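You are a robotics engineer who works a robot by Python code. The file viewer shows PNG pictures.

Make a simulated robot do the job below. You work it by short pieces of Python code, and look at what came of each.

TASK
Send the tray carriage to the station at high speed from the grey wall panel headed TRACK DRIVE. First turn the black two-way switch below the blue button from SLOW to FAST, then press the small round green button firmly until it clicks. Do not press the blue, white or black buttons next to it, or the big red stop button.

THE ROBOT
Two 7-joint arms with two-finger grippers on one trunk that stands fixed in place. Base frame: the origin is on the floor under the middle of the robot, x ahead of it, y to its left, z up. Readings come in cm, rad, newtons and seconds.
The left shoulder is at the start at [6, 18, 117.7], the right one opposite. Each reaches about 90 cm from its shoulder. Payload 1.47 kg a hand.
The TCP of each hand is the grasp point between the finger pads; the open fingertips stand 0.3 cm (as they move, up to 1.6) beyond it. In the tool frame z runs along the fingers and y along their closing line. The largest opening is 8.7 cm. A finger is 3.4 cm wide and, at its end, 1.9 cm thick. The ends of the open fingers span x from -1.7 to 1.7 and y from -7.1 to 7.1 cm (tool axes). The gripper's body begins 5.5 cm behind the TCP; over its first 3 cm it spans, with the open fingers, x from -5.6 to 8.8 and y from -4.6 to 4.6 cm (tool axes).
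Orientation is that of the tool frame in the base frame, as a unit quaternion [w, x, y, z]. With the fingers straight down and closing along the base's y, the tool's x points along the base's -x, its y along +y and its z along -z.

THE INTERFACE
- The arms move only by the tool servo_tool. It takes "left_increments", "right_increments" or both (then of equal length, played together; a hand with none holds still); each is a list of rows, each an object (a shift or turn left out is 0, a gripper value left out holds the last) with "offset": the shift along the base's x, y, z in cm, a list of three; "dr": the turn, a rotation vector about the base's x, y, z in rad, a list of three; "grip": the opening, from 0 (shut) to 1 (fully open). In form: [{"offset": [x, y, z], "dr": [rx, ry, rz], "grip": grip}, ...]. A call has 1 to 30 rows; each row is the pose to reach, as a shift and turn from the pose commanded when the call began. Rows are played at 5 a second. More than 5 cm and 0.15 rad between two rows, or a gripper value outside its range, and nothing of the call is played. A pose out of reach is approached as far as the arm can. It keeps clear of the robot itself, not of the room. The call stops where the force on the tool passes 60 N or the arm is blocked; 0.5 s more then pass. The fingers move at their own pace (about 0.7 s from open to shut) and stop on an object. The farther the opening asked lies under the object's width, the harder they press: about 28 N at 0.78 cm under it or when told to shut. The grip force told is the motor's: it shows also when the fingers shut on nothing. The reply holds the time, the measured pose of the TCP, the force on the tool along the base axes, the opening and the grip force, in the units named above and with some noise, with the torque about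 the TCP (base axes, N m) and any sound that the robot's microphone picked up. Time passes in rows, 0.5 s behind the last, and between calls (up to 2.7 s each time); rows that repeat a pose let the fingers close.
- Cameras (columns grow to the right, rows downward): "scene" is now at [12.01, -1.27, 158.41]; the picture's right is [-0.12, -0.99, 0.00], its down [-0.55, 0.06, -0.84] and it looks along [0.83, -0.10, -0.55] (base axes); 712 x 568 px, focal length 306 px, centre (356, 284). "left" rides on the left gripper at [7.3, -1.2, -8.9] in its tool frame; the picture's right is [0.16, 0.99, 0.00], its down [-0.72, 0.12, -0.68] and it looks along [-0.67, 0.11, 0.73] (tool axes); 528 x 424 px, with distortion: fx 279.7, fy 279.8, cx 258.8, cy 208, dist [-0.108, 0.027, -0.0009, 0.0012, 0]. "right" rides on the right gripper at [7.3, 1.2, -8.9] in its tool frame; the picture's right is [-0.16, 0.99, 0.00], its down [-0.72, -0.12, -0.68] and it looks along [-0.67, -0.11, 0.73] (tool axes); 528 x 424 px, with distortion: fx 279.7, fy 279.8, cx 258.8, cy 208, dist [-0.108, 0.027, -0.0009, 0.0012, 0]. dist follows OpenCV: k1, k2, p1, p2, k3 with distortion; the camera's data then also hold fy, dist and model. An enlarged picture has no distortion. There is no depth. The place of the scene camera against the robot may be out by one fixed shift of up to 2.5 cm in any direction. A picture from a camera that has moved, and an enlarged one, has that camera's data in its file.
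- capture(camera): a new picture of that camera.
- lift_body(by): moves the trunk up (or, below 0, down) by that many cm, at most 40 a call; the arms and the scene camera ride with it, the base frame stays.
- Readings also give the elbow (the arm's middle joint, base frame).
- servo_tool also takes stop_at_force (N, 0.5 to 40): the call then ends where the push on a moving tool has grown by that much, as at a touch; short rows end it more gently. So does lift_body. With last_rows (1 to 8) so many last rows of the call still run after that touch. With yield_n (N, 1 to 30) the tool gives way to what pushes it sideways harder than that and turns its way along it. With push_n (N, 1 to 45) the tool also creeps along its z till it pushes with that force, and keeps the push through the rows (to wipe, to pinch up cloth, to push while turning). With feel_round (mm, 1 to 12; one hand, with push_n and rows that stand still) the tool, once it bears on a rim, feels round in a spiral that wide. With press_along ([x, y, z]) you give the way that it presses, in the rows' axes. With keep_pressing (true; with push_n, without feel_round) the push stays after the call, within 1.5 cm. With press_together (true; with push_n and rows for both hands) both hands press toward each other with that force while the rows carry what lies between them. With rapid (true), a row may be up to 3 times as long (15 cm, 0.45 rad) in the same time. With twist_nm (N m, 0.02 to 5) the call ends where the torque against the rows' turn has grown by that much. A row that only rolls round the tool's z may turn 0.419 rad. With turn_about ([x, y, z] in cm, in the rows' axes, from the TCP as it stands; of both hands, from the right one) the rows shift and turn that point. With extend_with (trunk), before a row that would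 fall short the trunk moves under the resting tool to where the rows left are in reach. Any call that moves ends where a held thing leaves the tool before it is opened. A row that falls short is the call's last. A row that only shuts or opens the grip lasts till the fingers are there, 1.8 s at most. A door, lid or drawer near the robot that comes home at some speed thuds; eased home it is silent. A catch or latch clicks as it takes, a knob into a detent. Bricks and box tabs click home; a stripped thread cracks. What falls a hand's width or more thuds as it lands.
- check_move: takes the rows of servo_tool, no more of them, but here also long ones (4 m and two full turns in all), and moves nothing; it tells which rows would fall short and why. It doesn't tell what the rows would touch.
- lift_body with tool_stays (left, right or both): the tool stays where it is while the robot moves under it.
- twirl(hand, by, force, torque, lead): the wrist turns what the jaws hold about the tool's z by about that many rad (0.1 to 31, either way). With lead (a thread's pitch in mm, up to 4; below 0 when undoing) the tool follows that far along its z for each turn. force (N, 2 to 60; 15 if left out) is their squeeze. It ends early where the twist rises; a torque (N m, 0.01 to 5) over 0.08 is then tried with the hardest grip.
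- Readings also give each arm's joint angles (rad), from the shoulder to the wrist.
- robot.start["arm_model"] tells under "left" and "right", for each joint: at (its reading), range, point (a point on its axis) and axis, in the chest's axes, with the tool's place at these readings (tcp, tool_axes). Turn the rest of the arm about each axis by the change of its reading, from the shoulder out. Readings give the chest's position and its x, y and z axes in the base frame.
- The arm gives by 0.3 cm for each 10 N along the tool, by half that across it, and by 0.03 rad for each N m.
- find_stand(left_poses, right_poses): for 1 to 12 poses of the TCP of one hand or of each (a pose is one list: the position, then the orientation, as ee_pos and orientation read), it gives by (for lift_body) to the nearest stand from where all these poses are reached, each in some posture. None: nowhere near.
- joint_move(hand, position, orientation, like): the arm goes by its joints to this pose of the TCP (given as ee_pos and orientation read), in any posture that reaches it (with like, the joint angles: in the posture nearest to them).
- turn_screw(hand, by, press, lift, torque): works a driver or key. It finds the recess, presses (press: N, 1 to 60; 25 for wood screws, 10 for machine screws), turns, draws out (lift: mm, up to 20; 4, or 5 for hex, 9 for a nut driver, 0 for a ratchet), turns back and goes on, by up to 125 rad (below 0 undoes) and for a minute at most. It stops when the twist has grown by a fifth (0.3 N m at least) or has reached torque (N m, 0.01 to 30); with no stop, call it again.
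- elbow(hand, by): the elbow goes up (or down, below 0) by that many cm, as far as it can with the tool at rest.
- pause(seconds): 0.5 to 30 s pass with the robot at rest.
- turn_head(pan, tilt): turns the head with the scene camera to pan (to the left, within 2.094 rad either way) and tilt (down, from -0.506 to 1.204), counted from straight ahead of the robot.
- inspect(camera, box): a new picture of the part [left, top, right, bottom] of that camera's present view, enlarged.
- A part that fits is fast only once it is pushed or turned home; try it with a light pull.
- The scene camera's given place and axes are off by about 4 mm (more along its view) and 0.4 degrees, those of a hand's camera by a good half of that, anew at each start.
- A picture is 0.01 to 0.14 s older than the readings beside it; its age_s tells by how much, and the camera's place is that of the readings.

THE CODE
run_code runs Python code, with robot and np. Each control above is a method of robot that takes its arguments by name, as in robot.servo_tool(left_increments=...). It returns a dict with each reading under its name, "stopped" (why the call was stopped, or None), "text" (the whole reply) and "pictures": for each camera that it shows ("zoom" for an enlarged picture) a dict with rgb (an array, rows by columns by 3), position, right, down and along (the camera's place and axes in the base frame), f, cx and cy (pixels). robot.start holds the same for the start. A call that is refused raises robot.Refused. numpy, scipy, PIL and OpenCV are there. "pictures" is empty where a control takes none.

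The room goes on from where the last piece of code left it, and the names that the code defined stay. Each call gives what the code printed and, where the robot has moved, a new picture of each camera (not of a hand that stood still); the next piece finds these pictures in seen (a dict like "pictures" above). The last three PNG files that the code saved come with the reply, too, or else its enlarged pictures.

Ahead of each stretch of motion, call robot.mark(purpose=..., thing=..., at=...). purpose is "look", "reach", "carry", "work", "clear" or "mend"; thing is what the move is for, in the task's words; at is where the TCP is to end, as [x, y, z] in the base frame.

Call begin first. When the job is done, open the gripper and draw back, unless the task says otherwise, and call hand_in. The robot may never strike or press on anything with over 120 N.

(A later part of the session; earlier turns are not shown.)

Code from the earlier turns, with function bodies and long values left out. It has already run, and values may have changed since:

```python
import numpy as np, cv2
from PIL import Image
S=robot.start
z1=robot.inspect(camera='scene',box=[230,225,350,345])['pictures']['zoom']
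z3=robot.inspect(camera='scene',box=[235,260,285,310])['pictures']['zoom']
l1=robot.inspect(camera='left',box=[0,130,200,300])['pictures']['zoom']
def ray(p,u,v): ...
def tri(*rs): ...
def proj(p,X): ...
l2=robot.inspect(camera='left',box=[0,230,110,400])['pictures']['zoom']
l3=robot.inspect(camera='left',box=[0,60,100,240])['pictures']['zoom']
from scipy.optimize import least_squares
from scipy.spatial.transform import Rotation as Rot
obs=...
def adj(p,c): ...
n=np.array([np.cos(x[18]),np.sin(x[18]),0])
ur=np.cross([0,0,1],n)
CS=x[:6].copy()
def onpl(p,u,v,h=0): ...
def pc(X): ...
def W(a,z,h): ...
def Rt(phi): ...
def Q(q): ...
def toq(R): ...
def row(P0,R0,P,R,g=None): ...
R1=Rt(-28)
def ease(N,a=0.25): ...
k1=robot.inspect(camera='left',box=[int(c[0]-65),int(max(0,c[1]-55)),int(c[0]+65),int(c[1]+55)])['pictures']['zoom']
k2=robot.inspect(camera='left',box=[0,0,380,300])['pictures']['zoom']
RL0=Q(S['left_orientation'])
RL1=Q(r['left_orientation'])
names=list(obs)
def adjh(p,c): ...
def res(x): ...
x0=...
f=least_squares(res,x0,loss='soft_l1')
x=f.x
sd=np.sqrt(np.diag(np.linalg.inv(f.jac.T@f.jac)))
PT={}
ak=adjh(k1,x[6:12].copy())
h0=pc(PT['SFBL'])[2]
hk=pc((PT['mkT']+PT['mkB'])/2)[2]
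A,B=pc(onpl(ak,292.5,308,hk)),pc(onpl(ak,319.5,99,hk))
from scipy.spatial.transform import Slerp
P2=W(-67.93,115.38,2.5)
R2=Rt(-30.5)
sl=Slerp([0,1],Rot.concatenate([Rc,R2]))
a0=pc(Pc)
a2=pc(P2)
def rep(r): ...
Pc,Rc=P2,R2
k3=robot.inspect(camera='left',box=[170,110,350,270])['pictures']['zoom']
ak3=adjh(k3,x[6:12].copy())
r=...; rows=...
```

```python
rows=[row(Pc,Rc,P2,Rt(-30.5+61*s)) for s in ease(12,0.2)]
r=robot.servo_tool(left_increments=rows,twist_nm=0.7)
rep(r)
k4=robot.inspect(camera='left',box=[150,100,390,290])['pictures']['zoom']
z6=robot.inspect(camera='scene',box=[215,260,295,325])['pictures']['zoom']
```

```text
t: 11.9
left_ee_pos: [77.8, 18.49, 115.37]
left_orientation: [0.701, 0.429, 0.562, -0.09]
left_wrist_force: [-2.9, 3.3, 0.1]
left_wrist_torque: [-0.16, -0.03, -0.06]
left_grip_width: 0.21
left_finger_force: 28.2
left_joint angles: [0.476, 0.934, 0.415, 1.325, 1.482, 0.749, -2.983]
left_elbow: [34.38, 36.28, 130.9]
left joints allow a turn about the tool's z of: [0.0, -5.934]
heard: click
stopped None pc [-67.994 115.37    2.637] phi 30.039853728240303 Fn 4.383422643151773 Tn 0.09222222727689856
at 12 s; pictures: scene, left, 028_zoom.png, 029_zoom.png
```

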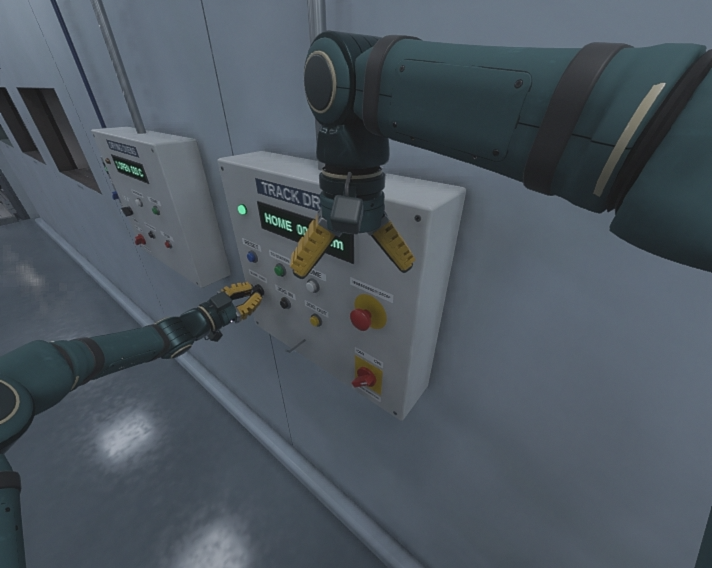

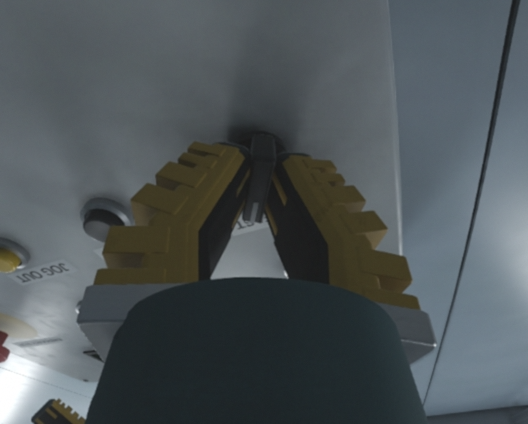

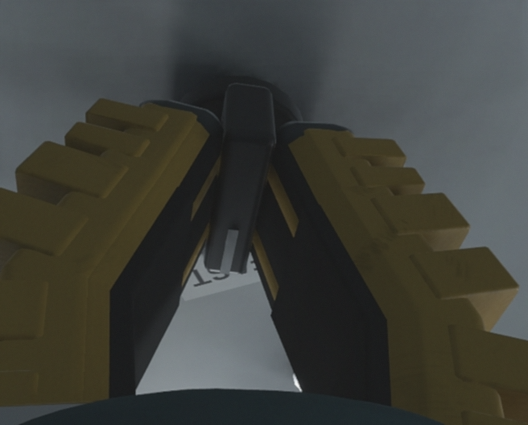

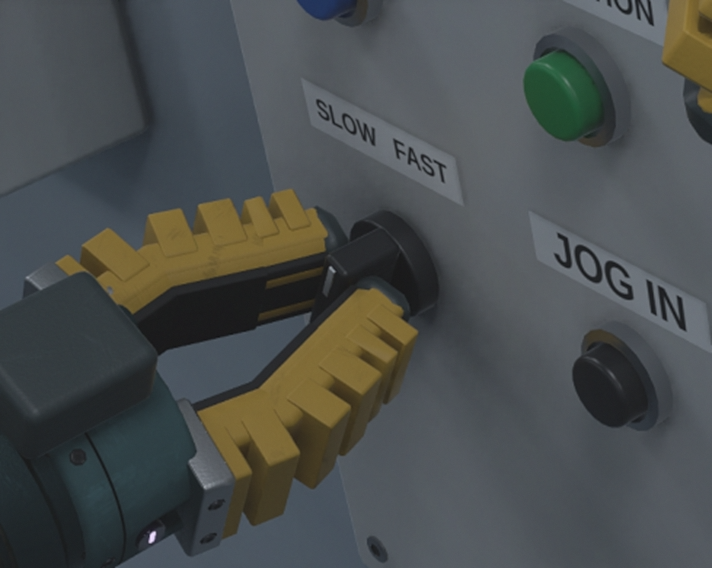

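```python
Pc,Rc=P2,Rt(30.5)
G=pc(PT['green']);G[2]=0.68
R3=Rt(15);yt=R3.apply([0,1,0]);print('yt in panel',yt@ur,yt[2])
P3=W(G[0],G[1],4.5)+0.5*yt
a2=pc(P2);a3_=pc(P3)
rowsA=[row(Pc,Rc,P2,Rc,0.3)]+[row(Pc,Rc,W(a2[0],a2[1],h),Rc,0.3) for h in(3.0,4.0,5.2)]
rowsB=[]
for s in ease(11):
    h=(1-s)**2*5.8+2*s*(1-s)*7.5+s*s*a3_[2]
    rowsB.append(row(Pc,Rc,W(a2[0]+s*(a3_[0]-a2[0]),a2[1]+s*(a3_[1]-a2[1]),h),Rt(30.5-15.5*s),0.3 if s<0.2 else 0.0))
print(robot.check_move(left_increments=rowsA+rowsB)['text'])
robot.mark(purpose='clear',thing='black two-way switch',at=[float(v) for v in P2])
r=robot.servo_tool(left_increments=[{'grip':0.3}]);rep(r)
if r['stopped'] is None and r['left_grip_width']>2:
    robot.mark(purpose='reach',thing='small round green button',at=[float(v) for v in P3])
    r=robot.servo_tool(left_increments=rowsA[1:]+rowsB);rep(r);Pc,Rc=P3,R3
print(a3_)
k5=robot.inspect(camera='left',box=[170,80,360,235])['pictures']['zoom']
z7=robot.inspect(camera='scene',box=[232,250,302,306])['pictures']['zoom']
```

```text
yt in panel -0.9659258262890681 0.25881904510252074
every row is in reach
t: 12.8
left_ee_pos: [77.79, 18.38, 115.45]
left_orientation: [0.701, 0.431, 0.562, -0.088]
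left_wrist_force: [-0.9, -0.2, -0.1]
left_mean force: [-1.13, 1.4, -0.01]
left_wrist_torque: [-0.03, 0.0, 0.0]
left_grip_width: 2.77
left_finger_force: 4.4
left_joint angles: [0.475, 0.932, 0.415, 1.325, 1.48, 0.745, -2.983]
left_elbow: [34.25, 36.75, 130.94]
left joints allow a turn about the tool's z of: [0.0, -5.934]
stopped None pc [-67.909 115.45    2.566] phi 30.328989802263788 Fn 0.4967021034426521 Tn 0.0212602941126009
t: 15.8
left_ee_pos: [69.7, 12.88, 124.97]
left_orientation: [0.683, 0.354, 0.614, -0.18]
left_wrist_force: [0.2, 0.5, -0.5]
left_wrist_torque: [-0.01, -0.01, 0.02]
left_grip_width: 0.0
left_finger_force: 18.4
left_joint angles: [0.586, 0.651, 0.665, 1.726, 1.705, 0.576, -2.916]
left_elbow: [27.45, 38.27, 139.13]
left joints allow a turn about the tool's z of: [0.0, -5.934]
stopped None pc [-58.303 124.97    4.419] phi 15.200857356411278 Fn 0.21103150575443128 Tn 3.1428707431554415e-05
[-58.426 125.018   4.5  ]
at 16 s; pictures: scene, left, 034_zoom.png, 035_zoom.png
```

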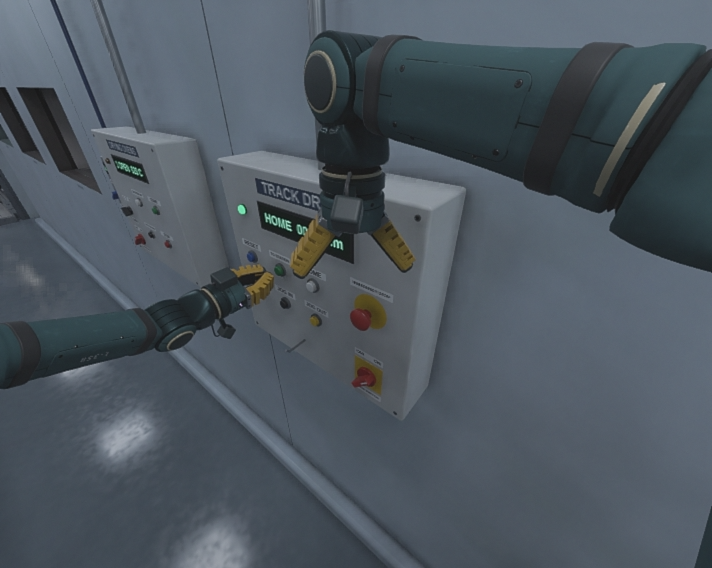

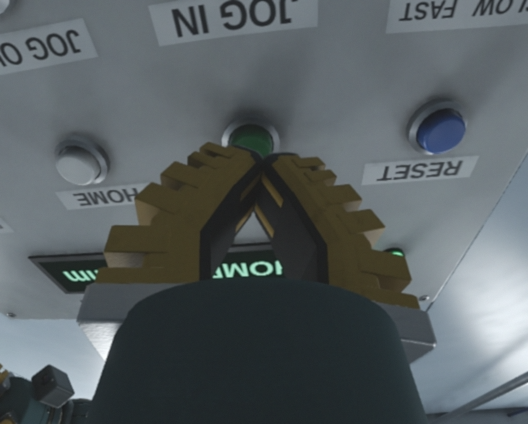

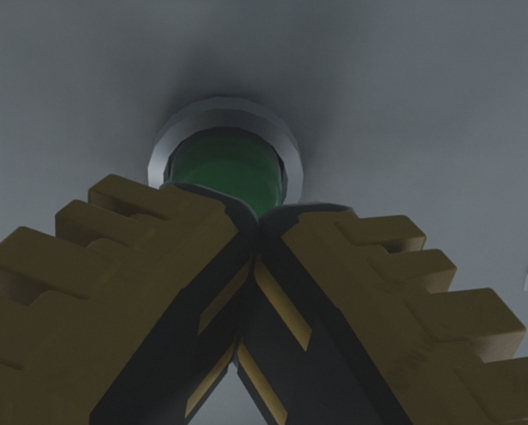

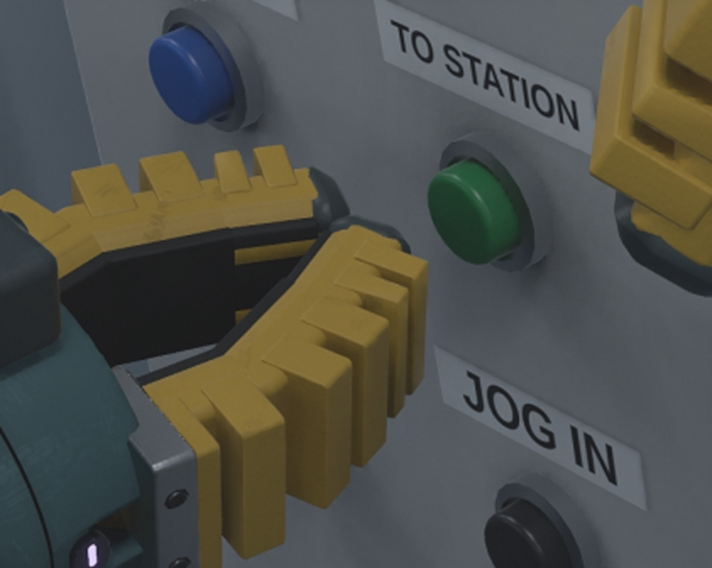

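```python
k5['R']=Q(r['left_orientation']);ak5=adjh(k5,x[6:12].copy())
for hh in(-0.1,0.05,0.2):
    E=np.array([pc(onpl(ak5,u,v,hh))[:2] for u,v in[(148,180),(153,155),(168,130),(195,113),(225,108),(258,116),(284,135),(299,162),(301,195)]])
    s=np.linalg.lstsq(np.c_[2*E,np.ones(len(E))],(E**2).sum(1),rcond=None)[0];print(hh,s[:2],np.sqrt(s[2]+s[:2]@s[:2]))
K=W(-67.9,115.3,2.4)
for c in('scene','right','left'):
    p=robot.capture(camera=c)['pictures'][c];print(c,proj(p,K))
z8=robot.inspect(camera='scene',box=[225,265,295,321])['pictures']['zoom']
```

```text
-0.1 [-57.854 125.148] 1.5644504845703757
0.05 [-57.867 125.064] 1.5470473159933662
0.2 [-57.881 124.979] 1.5296441474087807
scene [248.106 289.318]
right [408.397 225.047]
left [ 715.127 -313.882]
at 16 s; pictures: 040_zoom.png
```

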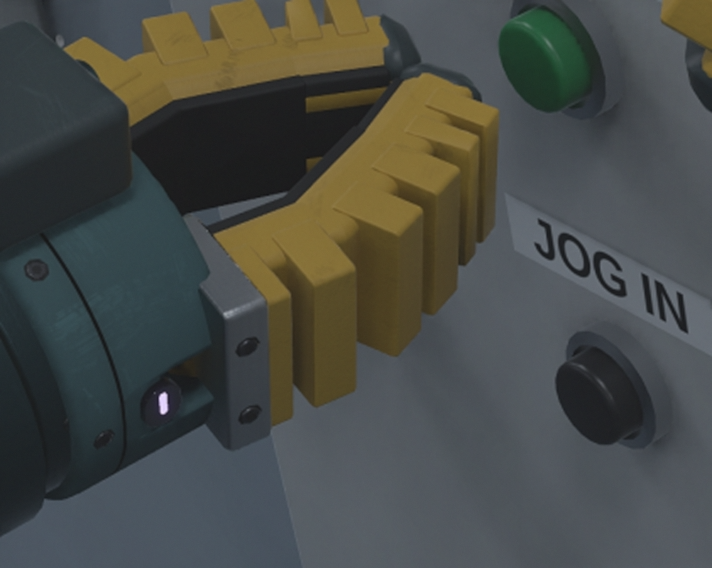

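```python
robot.mark(purpose='work',thing='small round green button',at=[float(v) for v in W(a3_[0],a3_[1],1.3)])
hs=[4.2,3.75,3.3,2.85,2.45,2.15]+list(np.arange(1.95,0.4,-0.17))
rows=[row(Pc,Rc,W(a3_[0],a3_[1],h),Rc) for h in hs]
r=robot.servo_tool(left_increments=rows,stop_at_force=16);rep(r)
z9=robot.inspect(camera='scene',box=[225,185,365,297])['pictures']['zoom']
```

```text
t: 19.1
left_ee_pos: [71.54, 11.07, 124.81]
left_orientation: [0.682, 0.355, 0.613, -0.181]
left_wrist_force: [-5.4, 2.7, -0.5]
left_wrist_torque: [0.0, 0.0, -0.1]
left_grip_width: 0.0
left_finger_force: 19.7
left_joint angles: [0.525, 0.707, 0.654, 1.651, 1.698, 0.538, -2.908]
left_elbow: [29.46, 37.04, 138.1]
left joints allow a turn about the tool's z of: [0.0, -5.934]
heard: click
stopped in row 14 (left hand): the force on the tool changed by as much as was asked; the commanded pose now lies on the row's line, as far along as the tool got
stopped stopped in row 14 (left hand): the force on the tool changed by as much as was asked; the commanded pose now lies on the row's line, as far along as the tool got pc [-58.319 124.81    1.838] phi 15.212875389113226 Fn 5.7317936593957235 Tn 0.0
at 19 s; pictures: scene, left, 042_zoom.png
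```

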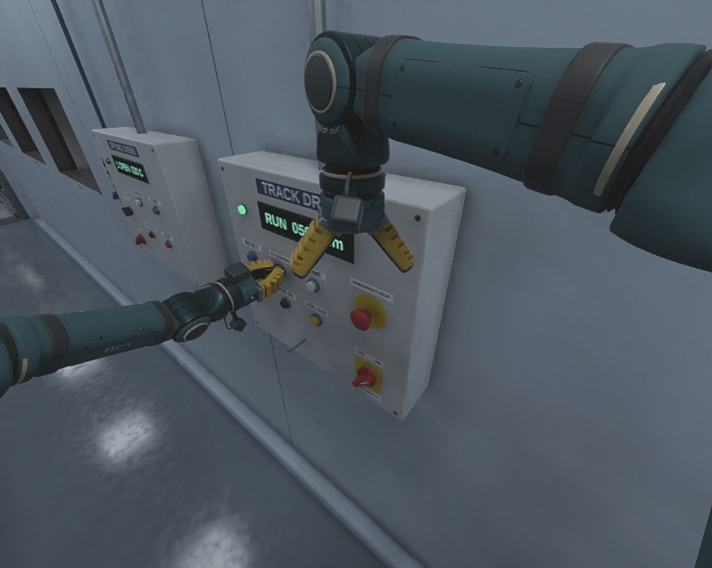

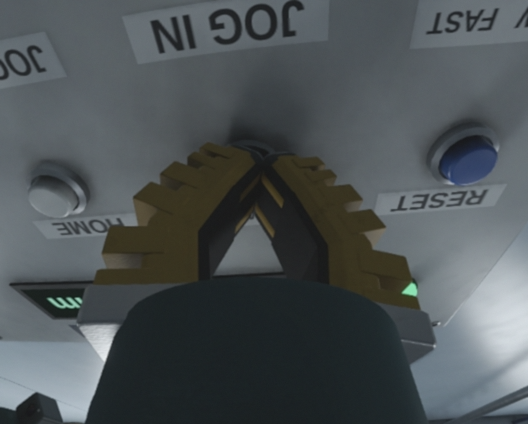

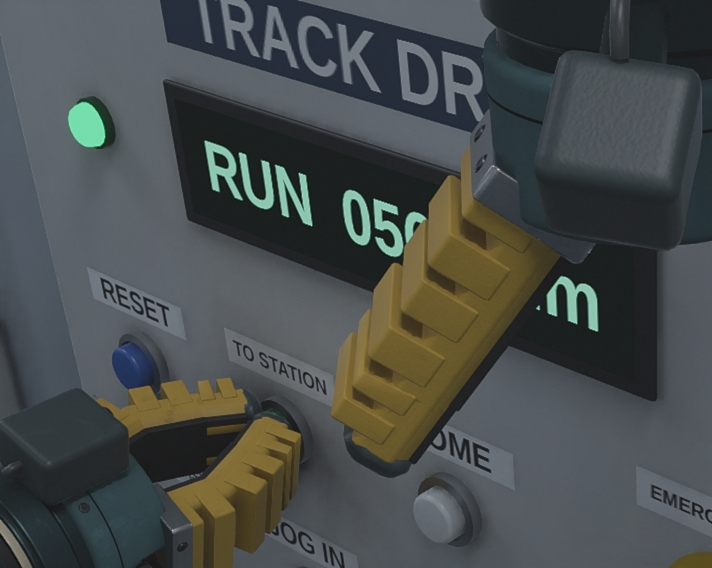

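```python
Pn=np.array(r['left_ee_pos'])
rows=[{'offset':[float(v) for v in n*16*s],'grip':0.0 if 16*s<5 else 1.0} for s in ease(10)]
t=robot.check_move(left_increments=rows)['text'];print(t)
if 'every row is in reach' in t:
    robot.mark(purpose='clear',thing='small round green button',at=[float(v) for v in Pn+16*n])
    r=robot.servo_tool(left_increments=rows);rep(r)
    robot.inspect(camera='scene',box=[220,185,400,335])
    robot.inspect(camera='scene',box=[235,260,285,310])
```

```text
every row is in reach
t: 24.4
left_ee_pos: [60.44, 22.28, 125.11]
left_orientation: [0.683, 0.351, 0.613, -0.185]
left_wrist_force: [-0.8, 0.4, -0.2]
left_wrist_torque: [0.0, 0.0, -0.01]
left_grip_width: 8.67
left_finger_force: 0.1
left_joint angles: [0.843, 0.41, 0.618, 1.963, 1.606, 0.846, -2.822]
left_elbow: [18.94, 39.59, 144.27]
left joints allow a turn about the tool's z of: [0.175, -5.76]
stopped None pc [-58.432 125.11   17.613] phi 14.639369122314987 Fn 0.8491546162067739 Tn 0.0
at 24 s; pictures: scene, left, 046_zoom.png, 047_zoom.png
```

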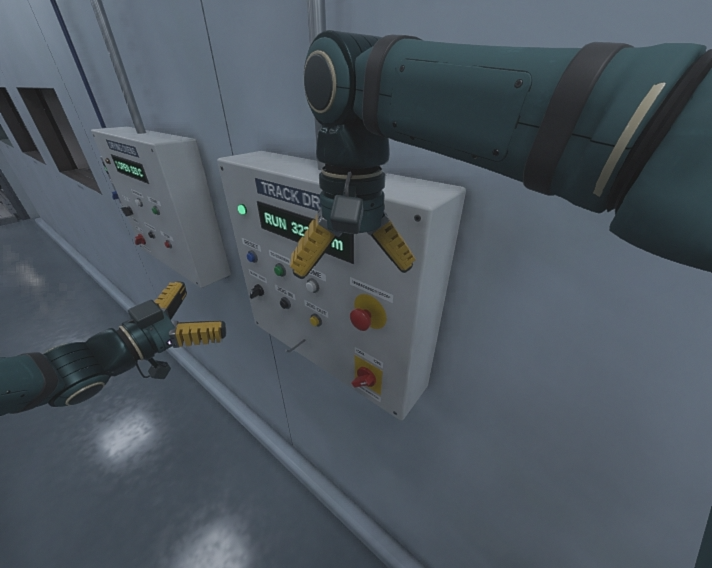

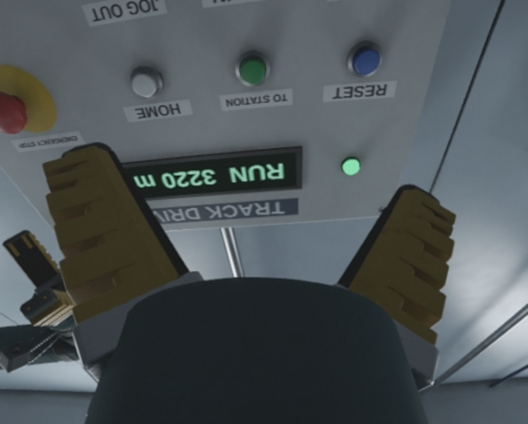

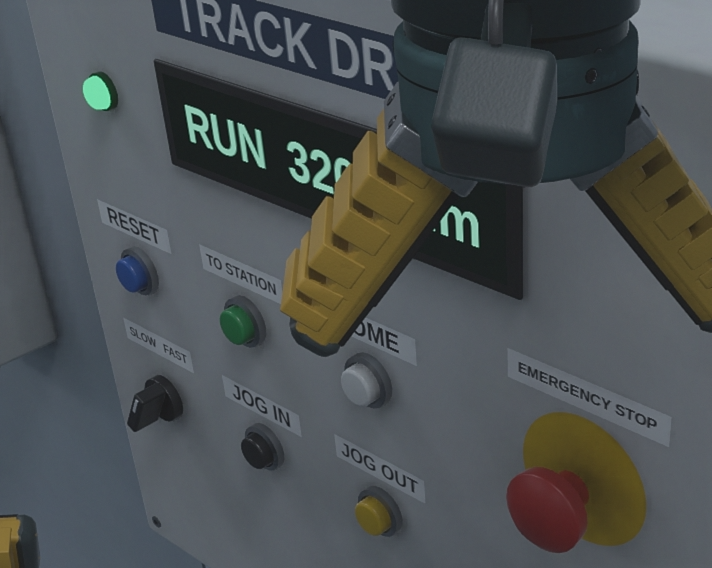

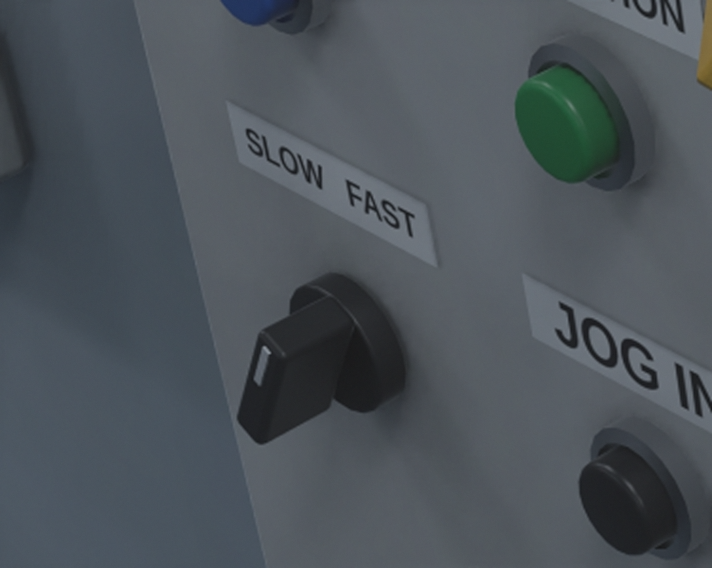

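```python
r=robot.pause(seconds=3);rep(r)
p=robot.inspect(camera='left',box=[90,30,410,250])['pictures']['zoom']
Image.fromarray(p['rgb'][::-1,::-1]).save('display.png')
```

```text
t: 30.2
left_ee_pos: [60.46, 22.28, 125.11]
left_orientation: [0.683, 0.351, 0.613, -0.185]
left_wrist_force: [-0.4, -0.9, 0.6]
left_mean force: [0.09, -0.01, -0.09]
left_wrist_torque: [0.02, 0.01, -0.01]
left_grip_width: 8.67
left_finger_force: 0.1
left_joint angles: [0.843, 0.41, 0.618, 1.963, 1.606, 0.846, -2.824]
left_elbow: [18.94, 39.59, 144.27]
stopped None pc [-58.446 125.11   17.599] phi 14.639369122314987 Fn -0.3515096515411751 Tn -0.0071181934116318546
at 30 s; pictures: scene, display.png
```

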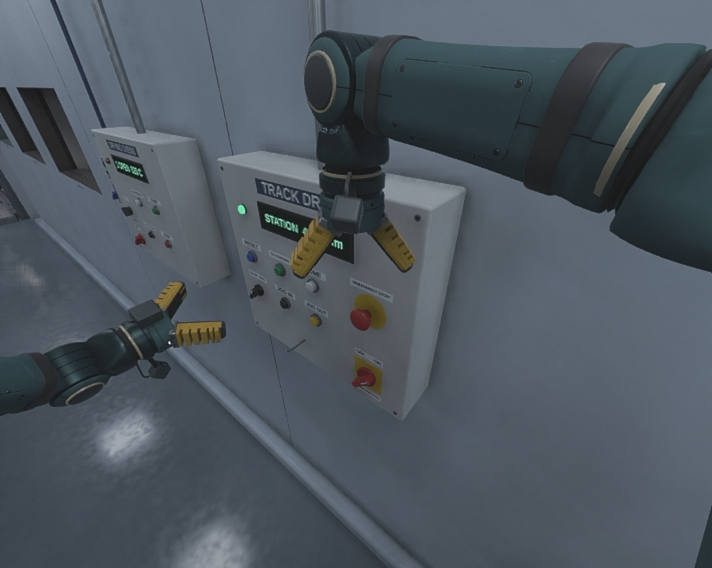

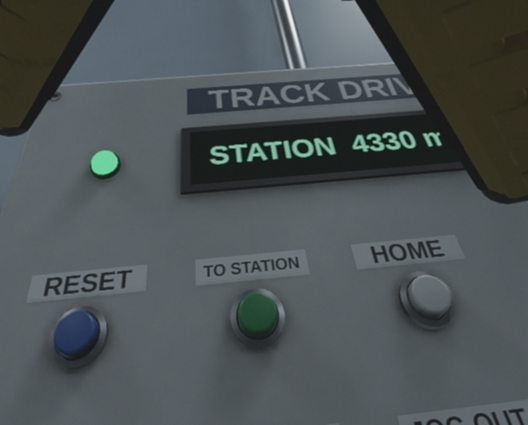

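Request:
hand_in()

```text
Handed in.
```

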